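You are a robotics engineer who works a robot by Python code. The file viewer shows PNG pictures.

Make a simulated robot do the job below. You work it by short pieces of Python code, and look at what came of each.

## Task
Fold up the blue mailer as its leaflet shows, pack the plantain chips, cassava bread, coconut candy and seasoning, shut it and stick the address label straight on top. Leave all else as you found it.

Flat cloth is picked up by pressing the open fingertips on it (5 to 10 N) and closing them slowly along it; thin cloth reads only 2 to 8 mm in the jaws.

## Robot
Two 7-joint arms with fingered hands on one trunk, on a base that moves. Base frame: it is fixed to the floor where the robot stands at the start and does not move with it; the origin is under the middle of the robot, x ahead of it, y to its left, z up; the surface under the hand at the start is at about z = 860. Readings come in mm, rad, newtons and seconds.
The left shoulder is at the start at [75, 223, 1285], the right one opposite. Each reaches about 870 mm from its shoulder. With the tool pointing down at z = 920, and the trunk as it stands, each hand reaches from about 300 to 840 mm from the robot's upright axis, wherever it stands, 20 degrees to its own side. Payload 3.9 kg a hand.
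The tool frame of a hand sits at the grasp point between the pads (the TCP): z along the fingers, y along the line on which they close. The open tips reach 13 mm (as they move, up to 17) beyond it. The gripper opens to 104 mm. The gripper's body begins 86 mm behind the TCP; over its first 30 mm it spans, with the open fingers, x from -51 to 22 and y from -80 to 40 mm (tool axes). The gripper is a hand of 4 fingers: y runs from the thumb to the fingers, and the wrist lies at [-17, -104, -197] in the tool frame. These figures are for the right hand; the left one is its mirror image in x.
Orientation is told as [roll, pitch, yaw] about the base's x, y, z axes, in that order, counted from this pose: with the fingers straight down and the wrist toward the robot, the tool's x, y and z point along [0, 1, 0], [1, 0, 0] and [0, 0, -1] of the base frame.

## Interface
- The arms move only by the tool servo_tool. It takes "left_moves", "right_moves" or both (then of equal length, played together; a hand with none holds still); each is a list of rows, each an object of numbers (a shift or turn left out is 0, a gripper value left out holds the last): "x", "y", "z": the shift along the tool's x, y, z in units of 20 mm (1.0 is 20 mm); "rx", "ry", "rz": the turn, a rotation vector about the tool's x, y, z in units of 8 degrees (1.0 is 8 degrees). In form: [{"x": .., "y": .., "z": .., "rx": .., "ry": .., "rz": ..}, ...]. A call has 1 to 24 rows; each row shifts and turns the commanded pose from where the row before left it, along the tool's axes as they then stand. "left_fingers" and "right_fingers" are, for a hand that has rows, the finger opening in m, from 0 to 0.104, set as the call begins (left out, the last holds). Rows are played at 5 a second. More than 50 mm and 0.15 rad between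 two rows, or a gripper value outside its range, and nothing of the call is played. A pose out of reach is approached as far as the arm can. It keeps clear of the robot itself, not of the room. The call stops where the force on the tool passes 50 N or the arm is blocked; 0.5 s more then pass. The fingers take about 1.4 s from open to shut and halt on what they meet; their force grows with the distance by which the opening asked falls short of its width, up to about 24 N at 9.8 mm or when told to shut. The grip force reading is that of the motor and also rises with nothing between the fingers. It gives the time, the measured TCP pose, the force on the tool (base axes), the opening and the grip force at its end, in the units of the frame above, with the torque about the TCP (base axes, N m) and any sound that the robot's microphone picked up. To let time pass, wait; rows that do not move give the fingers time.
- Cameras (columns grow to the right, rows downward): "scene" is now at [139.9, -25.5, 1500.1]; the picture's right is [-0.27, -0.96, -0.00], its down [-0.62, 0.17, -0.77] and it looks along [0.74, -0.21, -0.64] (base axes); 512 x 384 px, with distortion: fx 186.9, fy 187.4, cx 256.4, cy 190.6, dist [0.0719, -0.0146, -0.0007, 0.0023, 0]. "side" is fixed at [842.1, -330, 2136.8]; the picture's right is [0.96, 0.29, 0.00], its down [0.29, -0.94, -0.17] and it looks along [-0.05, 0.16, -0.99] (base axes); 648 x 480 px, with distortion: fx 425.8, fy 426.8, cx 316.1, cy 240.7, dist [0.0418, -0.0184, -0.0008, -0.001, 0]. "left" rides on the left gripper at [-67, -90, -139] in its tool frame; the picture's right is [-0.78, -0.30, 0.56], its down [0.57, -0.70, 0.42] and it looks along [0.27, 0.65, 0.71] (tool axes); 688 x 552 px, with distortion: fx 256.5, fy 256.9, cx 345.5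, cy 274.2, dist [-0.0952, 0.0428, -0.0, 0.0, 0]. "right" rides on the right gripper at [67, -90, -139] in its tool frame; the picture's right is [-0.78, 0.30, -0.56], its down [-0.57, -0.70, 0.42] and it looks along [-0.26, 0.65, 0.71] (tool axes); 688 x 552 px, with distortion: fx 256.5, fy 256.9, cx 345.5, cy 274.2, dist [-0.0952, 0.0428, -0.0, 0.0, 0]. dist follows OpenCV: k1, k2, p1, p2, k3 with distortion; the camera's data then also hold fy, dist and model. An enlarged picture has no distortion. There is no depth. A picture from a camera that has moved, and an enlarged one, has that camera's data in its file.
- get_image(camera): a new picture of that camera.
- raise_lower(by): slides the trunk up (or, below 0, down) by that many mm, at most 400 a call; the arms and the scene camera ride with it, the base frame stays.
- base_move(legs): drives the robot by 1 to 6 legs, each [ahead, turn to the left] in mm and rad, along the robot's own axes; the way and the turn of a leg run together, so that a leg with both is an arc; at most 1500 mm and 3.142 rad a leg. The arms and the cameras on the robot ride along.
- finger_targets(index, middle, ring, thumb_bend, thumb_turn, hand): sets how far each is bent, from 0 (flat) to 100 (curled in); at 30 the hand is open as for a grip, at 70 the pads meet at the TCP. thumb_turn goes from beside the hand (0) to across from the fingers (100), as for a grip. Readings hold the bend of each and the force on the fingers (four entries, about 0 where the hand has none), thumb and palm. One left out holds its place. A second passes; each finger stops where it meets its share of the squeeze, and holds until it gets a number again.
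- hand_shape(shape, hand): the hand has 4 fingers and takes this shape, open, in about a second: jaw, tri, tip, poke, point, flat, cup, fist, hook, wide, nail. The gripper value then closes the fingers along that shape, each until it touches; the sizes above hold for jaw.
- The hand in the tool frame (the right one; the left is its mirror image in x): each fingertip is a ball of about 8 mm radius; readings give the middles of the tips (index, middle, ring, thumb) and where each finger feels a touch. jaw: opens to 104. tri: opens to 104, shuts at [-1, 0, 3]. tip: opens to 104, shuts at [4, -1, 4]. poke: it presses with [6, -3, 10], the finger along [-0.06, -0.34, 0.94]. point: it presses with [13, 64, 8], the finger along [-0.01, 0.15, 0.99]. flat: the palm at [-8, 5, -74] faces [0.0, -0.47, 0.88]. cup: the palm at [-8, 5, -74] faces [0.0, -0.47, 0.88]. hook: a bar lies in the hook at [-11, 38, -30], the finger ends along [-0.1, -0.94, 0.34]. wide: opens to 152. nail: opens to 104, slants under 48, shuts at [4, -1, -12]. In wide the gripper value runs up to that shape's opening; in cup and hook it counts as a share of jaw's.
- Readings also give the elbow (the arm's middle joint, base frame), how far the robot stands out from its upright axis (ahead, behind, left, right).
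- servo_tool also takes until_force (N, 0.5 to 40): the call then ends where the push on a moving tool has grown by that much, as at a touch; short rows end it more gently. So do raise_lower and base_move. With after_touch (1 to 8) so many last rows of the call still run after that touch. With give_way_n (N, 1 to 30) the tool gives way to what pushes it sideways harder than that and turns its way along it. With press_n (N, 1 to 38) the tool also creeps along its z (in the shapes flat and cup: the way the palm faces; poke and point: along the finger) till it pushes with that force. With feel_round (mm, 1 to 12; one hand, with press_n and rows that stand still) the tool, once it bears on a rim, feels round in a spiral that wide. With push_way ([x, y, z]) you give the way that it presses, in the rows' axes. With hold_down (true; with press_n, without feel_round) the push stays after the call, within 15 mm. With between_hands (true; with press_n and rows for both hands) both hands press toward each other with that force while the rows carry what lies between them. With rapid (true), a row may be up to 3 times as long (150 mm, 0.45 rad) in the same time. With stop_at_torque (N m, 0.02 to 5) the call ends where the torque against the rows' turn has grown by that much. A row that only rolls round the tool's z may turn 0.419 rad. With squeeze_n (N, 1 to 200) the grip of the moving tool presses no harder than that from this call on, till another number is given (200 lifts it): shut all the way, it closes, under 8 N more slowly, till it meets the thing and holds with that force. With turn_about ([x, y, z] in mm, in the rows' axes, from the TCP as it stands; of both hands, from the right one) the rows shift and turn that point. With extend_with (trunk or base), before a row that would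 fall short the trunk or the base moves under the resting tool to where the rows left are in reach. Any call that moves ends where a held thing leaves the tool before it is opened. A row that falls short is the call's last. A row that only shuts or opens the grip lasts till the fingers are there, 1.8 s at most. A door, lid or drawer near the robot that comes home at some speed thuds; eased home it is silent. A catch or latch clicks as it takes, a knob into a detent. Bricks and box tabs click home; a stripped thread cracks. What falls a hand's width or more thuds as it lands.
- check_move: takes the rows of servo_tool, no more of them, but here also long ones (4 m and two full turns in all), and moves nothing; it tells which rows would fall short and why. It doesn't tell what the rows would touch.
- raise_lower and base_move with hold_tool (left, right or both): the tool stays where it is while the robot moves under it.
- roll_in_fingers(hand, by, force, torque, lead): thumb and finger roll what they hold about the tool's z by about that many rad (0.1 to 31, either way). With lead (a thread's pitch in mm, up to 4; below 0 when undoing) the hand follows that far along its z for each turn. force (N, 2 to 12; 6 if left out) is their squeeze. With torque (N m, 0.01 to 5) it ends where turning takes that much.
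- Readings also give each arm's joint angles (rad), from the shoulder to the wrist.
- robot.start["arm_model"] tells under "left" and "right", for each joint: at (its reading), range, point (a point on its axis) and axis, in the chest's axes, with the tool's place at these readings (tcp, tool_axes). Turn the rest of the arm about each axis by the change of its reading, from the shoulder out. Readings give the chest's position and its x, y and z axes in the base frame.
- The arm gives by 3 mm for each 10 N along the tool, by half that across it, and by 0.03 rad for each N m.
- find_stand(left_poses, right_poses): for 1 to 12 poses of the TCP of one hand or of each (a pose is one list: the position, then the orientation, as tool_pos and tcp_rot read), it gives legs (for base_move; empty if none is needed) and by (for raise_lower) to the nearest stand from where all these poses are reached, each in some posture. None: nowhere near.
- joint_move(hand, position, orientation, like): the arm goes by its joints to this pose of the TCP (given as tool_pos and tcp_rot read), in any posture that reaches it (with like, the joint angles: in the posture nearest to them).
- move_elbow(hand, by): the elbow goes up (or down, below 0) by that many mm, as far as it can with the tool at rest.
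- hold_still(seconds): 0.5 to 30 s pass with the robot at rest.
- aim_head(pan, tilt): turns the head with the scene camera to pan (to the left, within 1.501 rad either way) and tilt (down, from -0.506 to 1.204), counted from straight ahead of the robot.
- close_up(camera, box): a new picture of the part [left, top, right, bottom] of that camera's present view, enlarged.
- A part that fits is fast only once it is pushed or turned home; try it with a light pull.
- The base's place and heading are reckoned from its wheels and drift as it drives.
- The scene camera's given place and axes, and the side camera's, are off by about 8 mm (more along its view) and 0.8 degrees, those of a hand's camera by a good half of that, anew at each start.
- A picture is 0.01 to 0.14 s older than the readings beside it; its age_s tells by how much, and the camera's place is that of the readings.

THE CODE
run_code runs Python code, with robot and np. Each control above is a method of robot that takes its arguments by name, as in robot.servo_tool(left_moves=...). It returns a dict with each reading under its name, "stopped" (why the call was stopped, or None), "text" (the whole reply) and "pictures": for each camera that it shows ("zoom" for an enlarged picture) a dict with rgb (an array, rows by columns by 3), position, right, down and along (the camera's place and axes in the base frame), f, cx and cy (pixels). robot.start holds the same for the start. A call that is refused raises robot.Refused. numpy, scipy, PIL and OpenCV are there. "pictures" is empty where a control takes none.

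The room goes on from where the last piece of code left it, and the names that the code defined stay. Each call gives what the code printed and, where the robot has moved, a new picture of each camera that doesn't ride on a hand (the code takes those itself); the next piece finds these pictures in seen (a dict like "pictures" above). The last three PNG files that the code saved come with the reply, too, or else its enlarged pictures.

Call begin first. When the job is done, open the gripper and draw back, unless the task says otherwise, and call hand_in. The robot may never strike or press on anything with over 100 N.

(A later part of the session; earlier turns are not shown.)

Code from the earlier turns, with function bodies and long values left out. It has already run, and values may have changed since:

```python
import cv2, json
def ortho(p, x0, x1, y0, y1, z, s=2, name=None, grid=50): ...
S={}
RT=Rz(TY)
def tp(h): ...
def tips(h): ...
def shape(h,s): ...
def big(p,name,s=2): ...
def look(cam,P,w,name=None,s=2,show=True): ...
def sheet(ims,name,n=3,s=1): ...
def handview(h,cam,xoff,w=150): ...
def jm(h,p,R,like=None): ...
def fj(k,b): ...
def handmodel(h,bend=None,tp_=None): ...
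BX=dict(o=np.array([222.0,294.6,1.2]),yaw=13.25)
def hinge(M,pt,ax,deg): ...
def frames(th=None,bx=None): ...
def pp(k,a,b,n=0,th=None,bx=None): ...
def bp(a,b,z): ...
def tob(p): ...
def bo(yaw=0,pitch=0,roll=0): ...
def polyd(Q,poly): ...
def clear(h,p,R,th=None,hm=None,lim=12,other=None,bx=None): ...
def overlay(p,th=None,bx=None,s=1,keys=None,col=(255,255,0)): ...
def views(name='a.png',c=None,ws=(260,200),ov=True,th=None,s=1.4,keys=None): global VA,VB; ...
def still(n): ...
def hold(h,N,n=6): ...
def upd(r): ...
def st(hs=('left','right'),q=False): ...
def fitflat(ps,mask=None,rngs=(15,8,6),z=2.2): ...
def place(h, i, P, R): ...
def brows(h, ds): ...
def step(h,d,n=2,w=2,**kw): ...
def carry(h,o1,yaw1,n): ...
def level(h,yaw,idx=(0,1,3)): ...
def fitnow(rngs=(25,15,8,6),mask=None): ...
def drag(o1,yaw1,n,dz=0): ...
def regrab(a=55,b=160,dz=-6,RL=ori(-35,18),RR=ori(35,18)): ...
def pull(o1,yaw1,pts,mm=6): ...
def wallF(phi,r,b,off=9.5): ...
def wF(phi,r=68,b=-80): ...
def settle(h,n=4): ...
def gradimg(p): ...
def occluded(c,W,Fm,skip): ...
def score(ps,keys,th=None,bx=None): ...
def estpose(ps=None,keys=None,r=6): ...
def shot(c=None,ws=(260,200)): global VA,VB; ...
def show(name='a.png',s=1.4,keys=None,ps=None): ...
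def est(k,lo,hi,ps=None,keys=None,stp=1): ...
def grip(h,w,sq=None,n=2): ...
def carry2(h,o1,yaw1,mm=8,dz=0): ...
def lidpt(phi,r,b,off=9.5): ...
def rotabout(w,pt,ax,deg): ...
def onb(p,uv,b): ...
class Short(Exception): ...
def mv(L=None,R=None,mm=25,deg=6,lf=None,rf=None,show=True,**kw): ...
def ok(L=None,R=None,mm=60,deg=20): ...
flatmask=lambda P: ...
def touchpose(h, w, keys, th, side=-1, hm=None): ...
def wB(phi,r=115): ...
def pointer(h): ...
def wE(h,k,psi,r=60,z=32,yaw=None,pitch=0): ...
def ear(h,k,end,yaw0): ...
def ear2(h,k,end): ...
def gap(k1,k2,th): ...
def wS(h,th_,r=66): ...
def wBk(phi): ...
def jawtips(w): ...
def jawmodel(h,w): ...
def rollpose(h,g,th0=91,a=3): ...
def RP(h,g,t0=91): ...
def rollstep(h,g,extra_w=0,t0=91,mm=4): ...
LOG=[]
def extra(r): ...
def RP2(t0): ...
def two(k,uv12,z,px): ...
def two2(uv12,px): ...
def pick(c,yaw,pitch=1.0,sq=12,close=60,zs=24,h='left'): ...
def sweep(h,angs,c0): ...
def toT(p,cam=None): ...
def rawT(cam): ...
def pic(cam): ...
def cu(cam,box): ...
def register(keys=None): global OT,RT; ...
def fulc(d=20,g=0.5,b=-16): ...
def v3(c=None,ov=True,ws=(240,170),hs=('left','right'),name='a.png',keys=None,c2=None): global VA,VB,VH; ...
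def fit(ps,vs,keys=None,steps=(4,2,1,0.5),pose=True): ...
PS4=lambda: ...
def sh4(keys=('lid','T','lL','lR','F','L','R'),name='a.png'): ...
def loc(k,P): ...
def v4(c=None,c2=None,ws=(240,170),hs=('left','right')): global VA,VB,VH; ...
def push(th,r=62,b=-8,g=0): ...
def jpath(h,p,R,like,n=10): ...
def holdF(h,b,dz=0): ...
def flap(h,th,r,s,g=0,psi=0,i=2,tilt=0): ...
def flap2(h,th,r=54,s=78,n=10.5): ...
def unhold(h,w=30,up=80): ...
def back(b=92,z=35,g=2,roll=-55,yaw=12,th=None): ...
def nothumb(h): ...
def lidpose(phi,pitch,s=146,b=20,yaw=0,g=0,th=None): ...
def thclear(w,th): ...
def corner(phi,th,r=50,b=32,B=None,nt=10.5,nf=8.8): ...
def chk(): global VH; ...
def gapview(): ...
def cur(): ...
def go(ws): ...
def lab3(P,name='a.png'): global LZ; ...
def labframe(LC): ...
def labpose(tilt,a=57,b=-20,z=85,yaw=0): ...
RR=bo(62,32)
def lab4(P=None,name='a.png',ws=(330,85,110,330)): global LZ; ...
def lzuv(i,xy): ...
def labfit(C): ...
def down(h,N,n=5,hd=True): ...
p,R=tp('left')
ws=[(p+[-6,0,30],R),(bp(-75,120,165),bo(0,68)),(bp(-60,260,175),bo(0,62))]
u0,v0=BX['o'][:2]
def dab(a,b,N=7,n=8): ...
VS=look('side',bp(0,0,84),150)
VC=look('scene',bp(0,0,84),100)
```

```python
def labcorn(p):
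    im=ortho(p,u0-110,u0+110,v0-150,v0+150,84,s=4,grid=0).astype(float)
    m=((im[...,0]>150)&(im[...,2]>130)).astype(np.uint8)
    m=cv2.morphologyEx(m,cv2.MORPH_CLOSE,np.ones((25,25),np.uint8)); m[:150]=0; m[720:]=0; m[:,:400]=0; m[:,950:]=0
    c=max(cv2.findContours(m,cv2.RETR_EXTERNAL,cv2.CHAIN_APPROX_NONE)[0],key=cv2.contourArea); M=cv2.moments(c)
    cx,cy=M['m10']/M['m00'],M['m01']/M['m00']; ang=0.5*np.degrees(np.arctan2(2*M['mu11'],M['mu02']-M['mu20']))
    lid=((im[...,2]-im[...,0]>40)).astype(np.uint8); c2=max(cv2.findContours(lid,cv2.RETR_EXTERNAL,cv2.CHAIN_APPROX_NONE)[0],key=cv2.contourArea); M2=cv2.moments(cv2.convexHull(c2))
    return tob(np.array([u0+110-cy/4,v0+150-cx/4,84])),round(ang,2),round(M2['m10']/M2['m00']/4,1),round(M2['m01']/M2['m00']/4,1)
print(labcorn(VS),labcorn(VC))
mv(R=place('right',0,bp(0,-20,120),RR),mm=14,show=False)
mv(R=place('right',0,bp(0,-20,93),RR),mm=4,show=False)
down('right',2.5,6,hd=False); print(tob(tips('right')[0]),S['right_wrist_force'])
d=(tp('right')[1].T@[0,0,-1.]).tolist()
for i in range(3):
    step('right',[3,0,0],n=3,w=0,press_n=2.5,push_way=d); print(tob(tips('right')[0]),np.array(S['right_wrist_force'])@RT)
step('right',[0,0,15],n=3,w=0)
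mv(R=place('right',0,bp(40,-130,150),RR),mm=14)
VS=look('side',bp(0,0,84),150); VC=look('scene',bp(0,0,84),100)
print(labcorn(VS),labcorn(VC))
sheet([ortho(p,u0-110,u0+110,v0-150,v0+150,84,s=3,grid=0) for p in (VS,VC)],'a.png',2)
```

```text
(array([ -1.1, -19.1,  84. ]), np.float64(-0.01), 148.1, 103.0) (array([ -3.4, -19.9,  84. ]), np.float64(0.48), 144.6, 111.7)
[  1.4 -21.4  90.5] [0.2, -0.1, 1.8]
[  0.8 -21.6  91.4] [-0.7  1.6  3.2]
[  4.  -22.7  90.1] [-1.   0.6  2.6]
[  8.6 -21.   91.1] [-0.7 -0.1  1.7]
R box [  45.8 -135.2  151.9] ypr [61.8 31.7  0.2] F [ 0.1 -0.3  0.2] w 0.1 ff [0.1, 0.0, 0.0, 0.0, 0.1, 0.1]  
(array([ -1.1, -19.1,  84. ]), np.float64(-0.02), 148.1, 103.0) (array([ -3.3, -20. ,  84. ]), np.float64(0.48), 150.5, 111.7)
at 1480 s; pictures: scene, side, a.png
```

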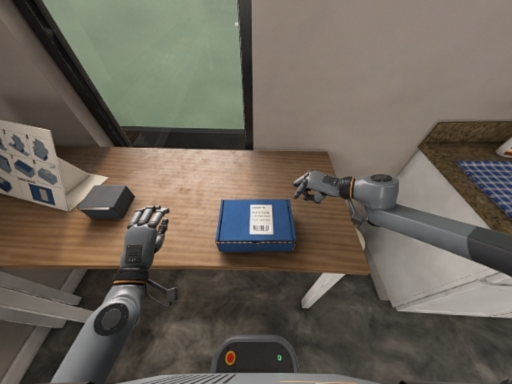

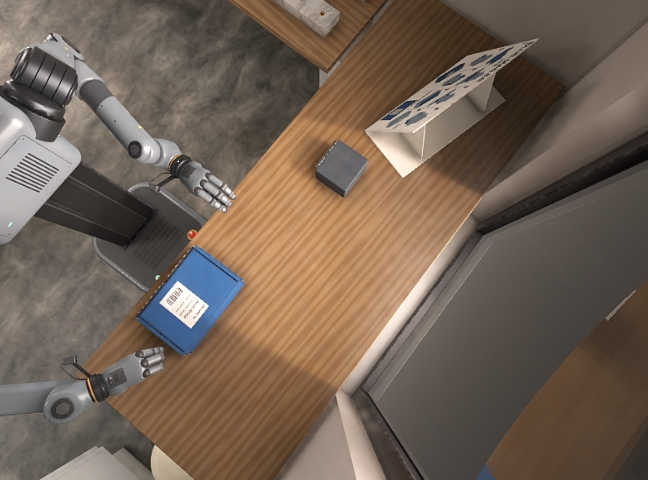

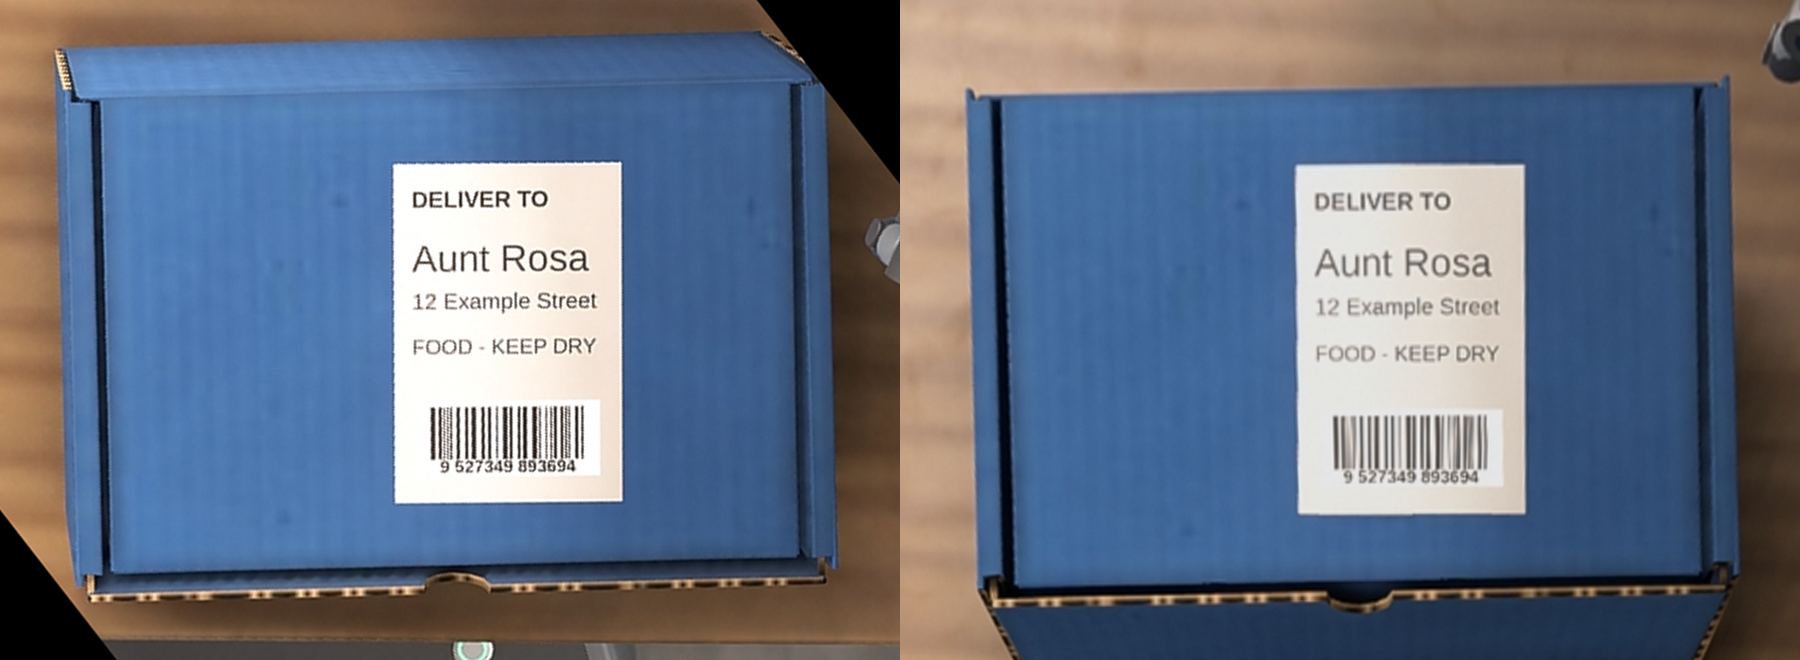

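```python
mv(R=place('right',0,bp(47,9,115),RR),mm=14,show=False)
mv(R=place('right',0,bp(47,9,93.5),RR),mm=4,show=False)
down('right',5,6,hd=False)
d=(tp('right')[1].T@[0,0,-1.]).tolist()
sg=-1
for k,b in enumerate((9,-5,-19,-34,-48)):
    t=tob(tips('right')[0]); a1=-49 if sg<0 else 47
    if k: step('right',[0,b-t[1],0],n=4,w=0,press_n=5,push_way=d); t=tob(tips('right')[0])
    step('right',[a1-t[0],b-t[1],0],n=22,w=1,press_n=5,push_way=d)
    print(tob(tips('right')[0]),np.array(S['right_wrist_force'])@RT); sg=-sg
    if k==0:
        c=labcorn(look('scene',bp(0,0,84),100)); print(c)
step('right',[0,0,20],n=4,w=0)
mv(R=place('right',0,bp(40,-150,160),RR),mm=14)
VS=look('side',bp(0,0,84),150); VC=look('scene',bp(0,0,84),100)
print(labcorn(VS),labcorn(VC))
sheet([ortho(p,u0-110,u0+110,v0-150,v0+150,84,s=3,grid=0) for p in (VS,VC)],'a.png',2)
```

```text
[-48.1   9.1  88.9] [ 0.8 -1.2  3.3]
(array([ 31.8, -16.5,  84. ]), np.float64(-82.86), 136.3, 103.8)
[44.7 -8.5 89.1] [-3.  -0.6  6. ]
[-49.1 -22.9  87.7] [ 2.3 -0.8  6.9]
[ 44.5 -35.2  91. ] [-3.   1.3  5.9]
[-48.8 -50.7  88.3] [1.8 0.5 4.7]
R box [  42.9 -156.2  163.3] ypr [62.1 31.7 -0.2] F [-0.1 -0.5  0.2] w 0.1 ff [0.0, 0.0, 0.1, 0.0, 0.0, 0.0]  
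(array([ -1. , -19.1,  84. ]), np.float64(0.05), 148.2, 103.0) (array([ -3.3, -20.1,  84. ]), np.float64(0.53), 144.8, 111.6)
at 1520 s; pictures: scene, side, a.png
```

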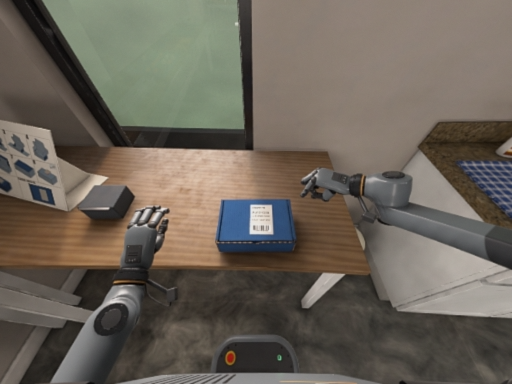

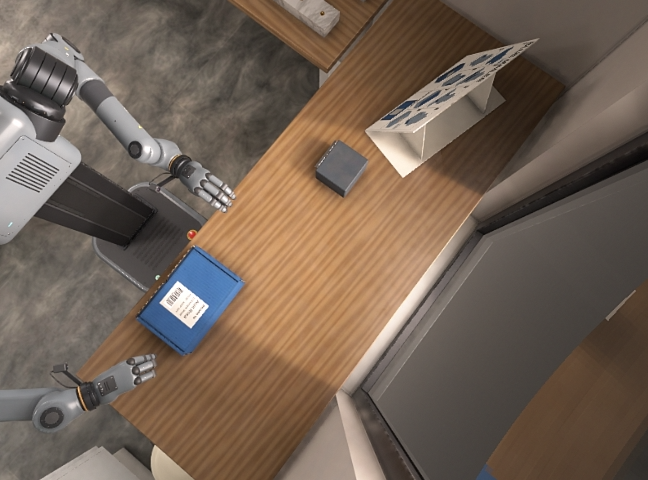

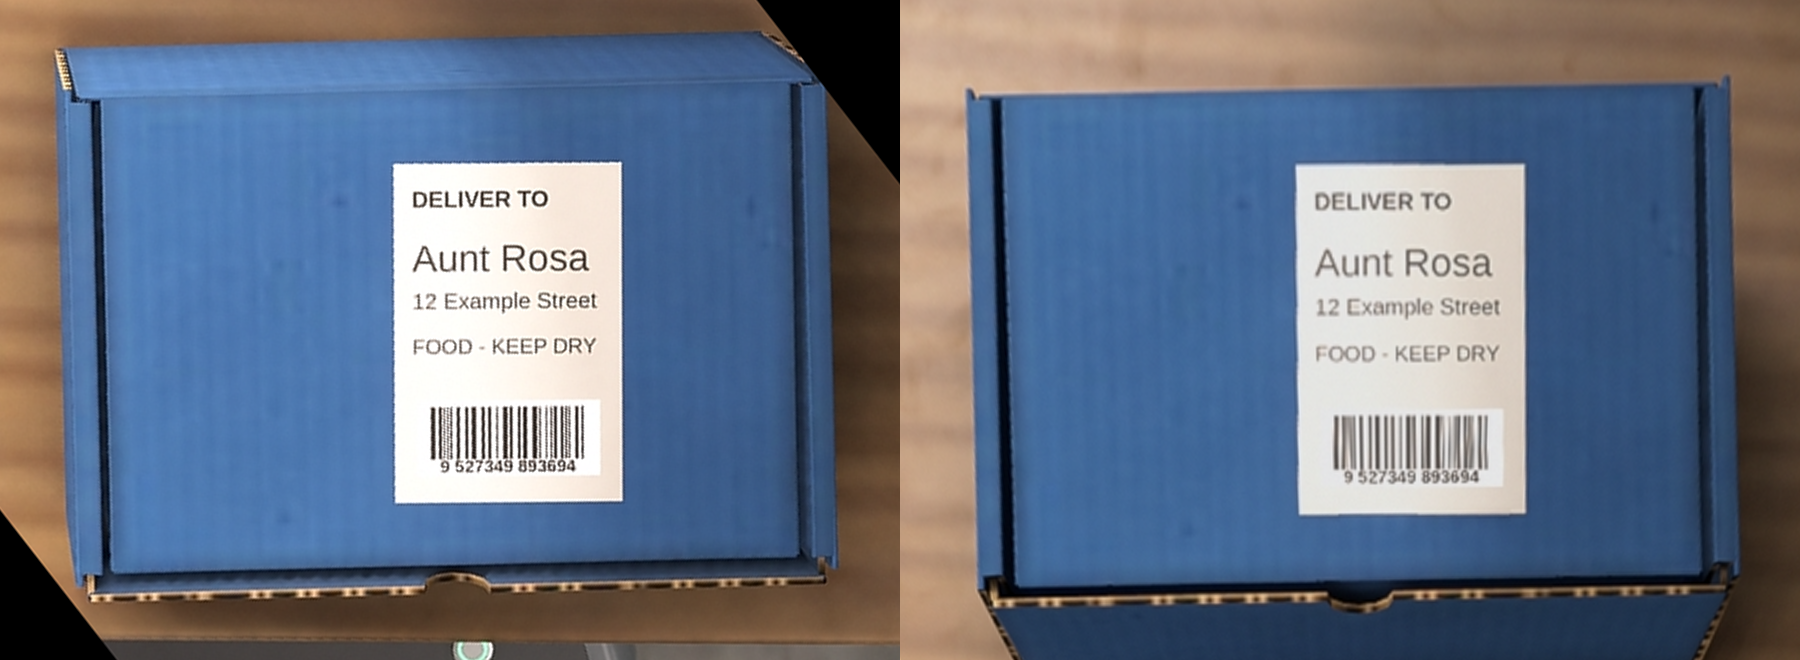

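```python
p,R=tp('right')
mv(R=(bp(20,-230,230),R),mm=14)
shape('right','jaw'); grip('right',104)
p,R=tp('left')
mv(L=(bp(-45,300,240),bo(0,55)),mm=14,deg=3)
shape('left','jaw'); grip('left',104,sq=200)
r=upd(robot.hold_still(seconds=5))
import re
for t in LOG:
    for l in t.split('\n'):
        if any(w in l for w in('click','thud','crack','sound')): print(t.split('\n')[0][:40],'|',l[:160])
a=robot.start['pictures']['side']['rgb']; b=robot.get_image(camera='side')['pictures']['side']['rgb']
sheet([cv2.resize(x,None,fx=1.5,fy=1.5,interpolation=cv2.INTER_CUBIC) for x in (a,b)],'a.png',2)
v4(bp(0,0,60),ws=(150,110),hs=('left','right'))
sheet([cv2.resize(p['rgb'],None,fx=900/p['rgb'].shape[1],fy=900/p['rgb'].shape[1],interpolation=cv2.INTER_CUBIC)[:700] for p in PS4()],'b.png',2)
```

```text
R box [  21.5 -230.3  230.9] ypr [62.1 31.9 -0.2] F [-0.1  0.1  0.2] w 0.1 ff [0.0, 0.0, 0.0, 0.1, 0.0, 0.0]  
R box [  21.8 -230.2  230.6] ypr [62.1 31.9 -0.2] F [ 0.5  0.2 -0.6] w 103.9 ff [0.0, 0.0, 0.1, 0.0, 0.0, 0.0]  
L box [-43.9 301.2 242.1] ypr [ 0.1 55.2 -0.2] F [0.4 0.3 0.3] w 17.1 ff [0.1, 0.0, 0.1, 0.0, 0.1, 0.0]  
L box [-43.9 301.4 242.6] ypr [ 0.1 55.2 -0.2] F [-0.4  0.3 -0.5] w 97.1 ff [0.0, 0.1, 0.0, 0.1, 0.1, 0.0]  
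t: 787.4 | heard: click, click
t: 843.0 | heard: click, click
at 1535 s; pictures: scene, side, a.png, b.png
```

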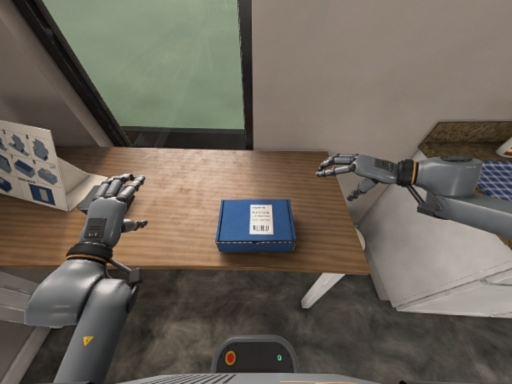

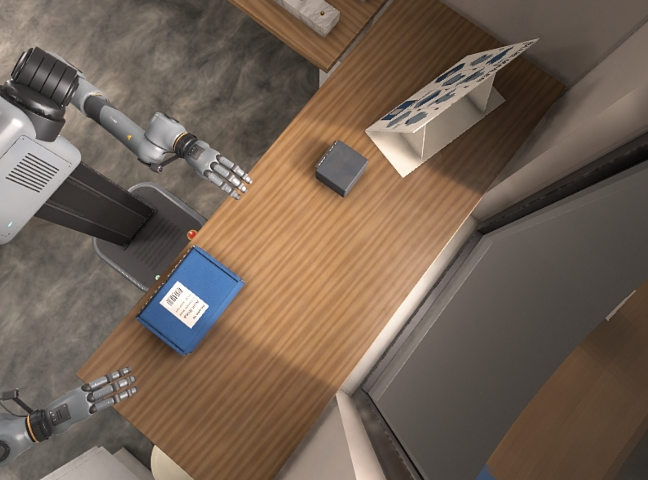

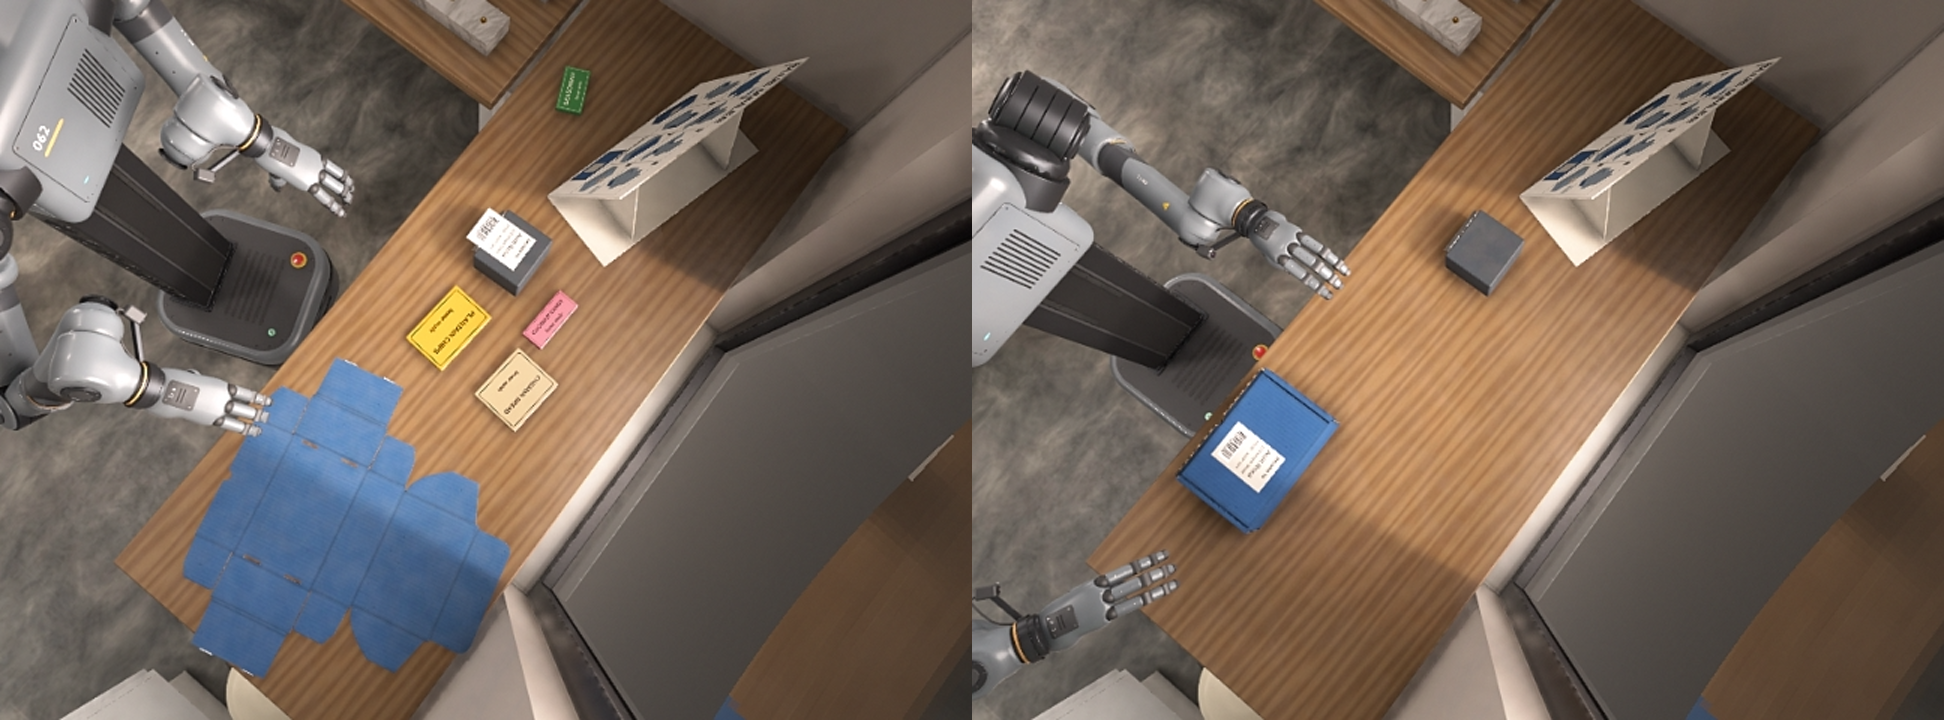

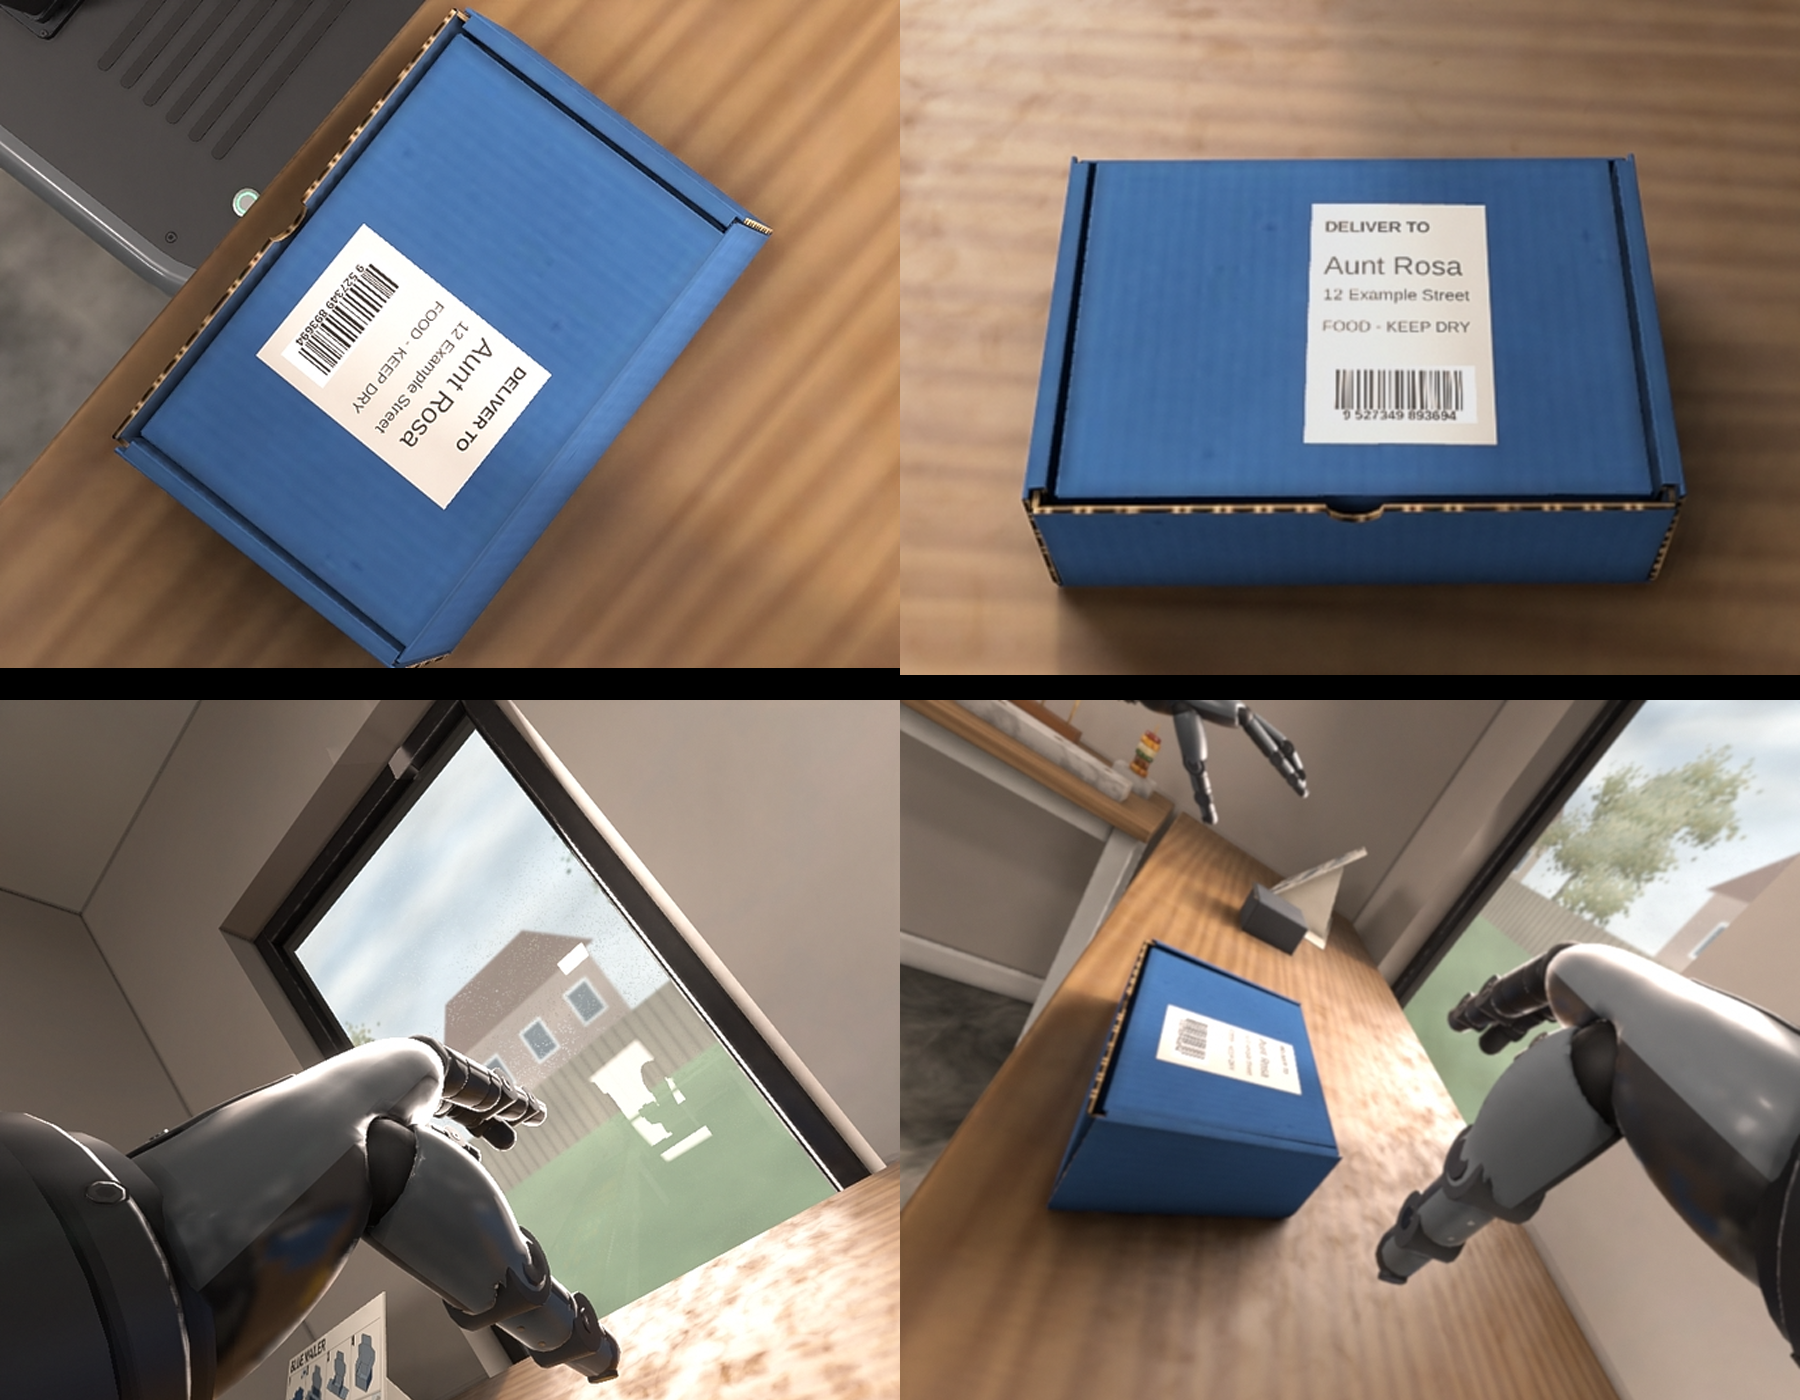

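Request:
hand_in()

```text
Handed in.
```

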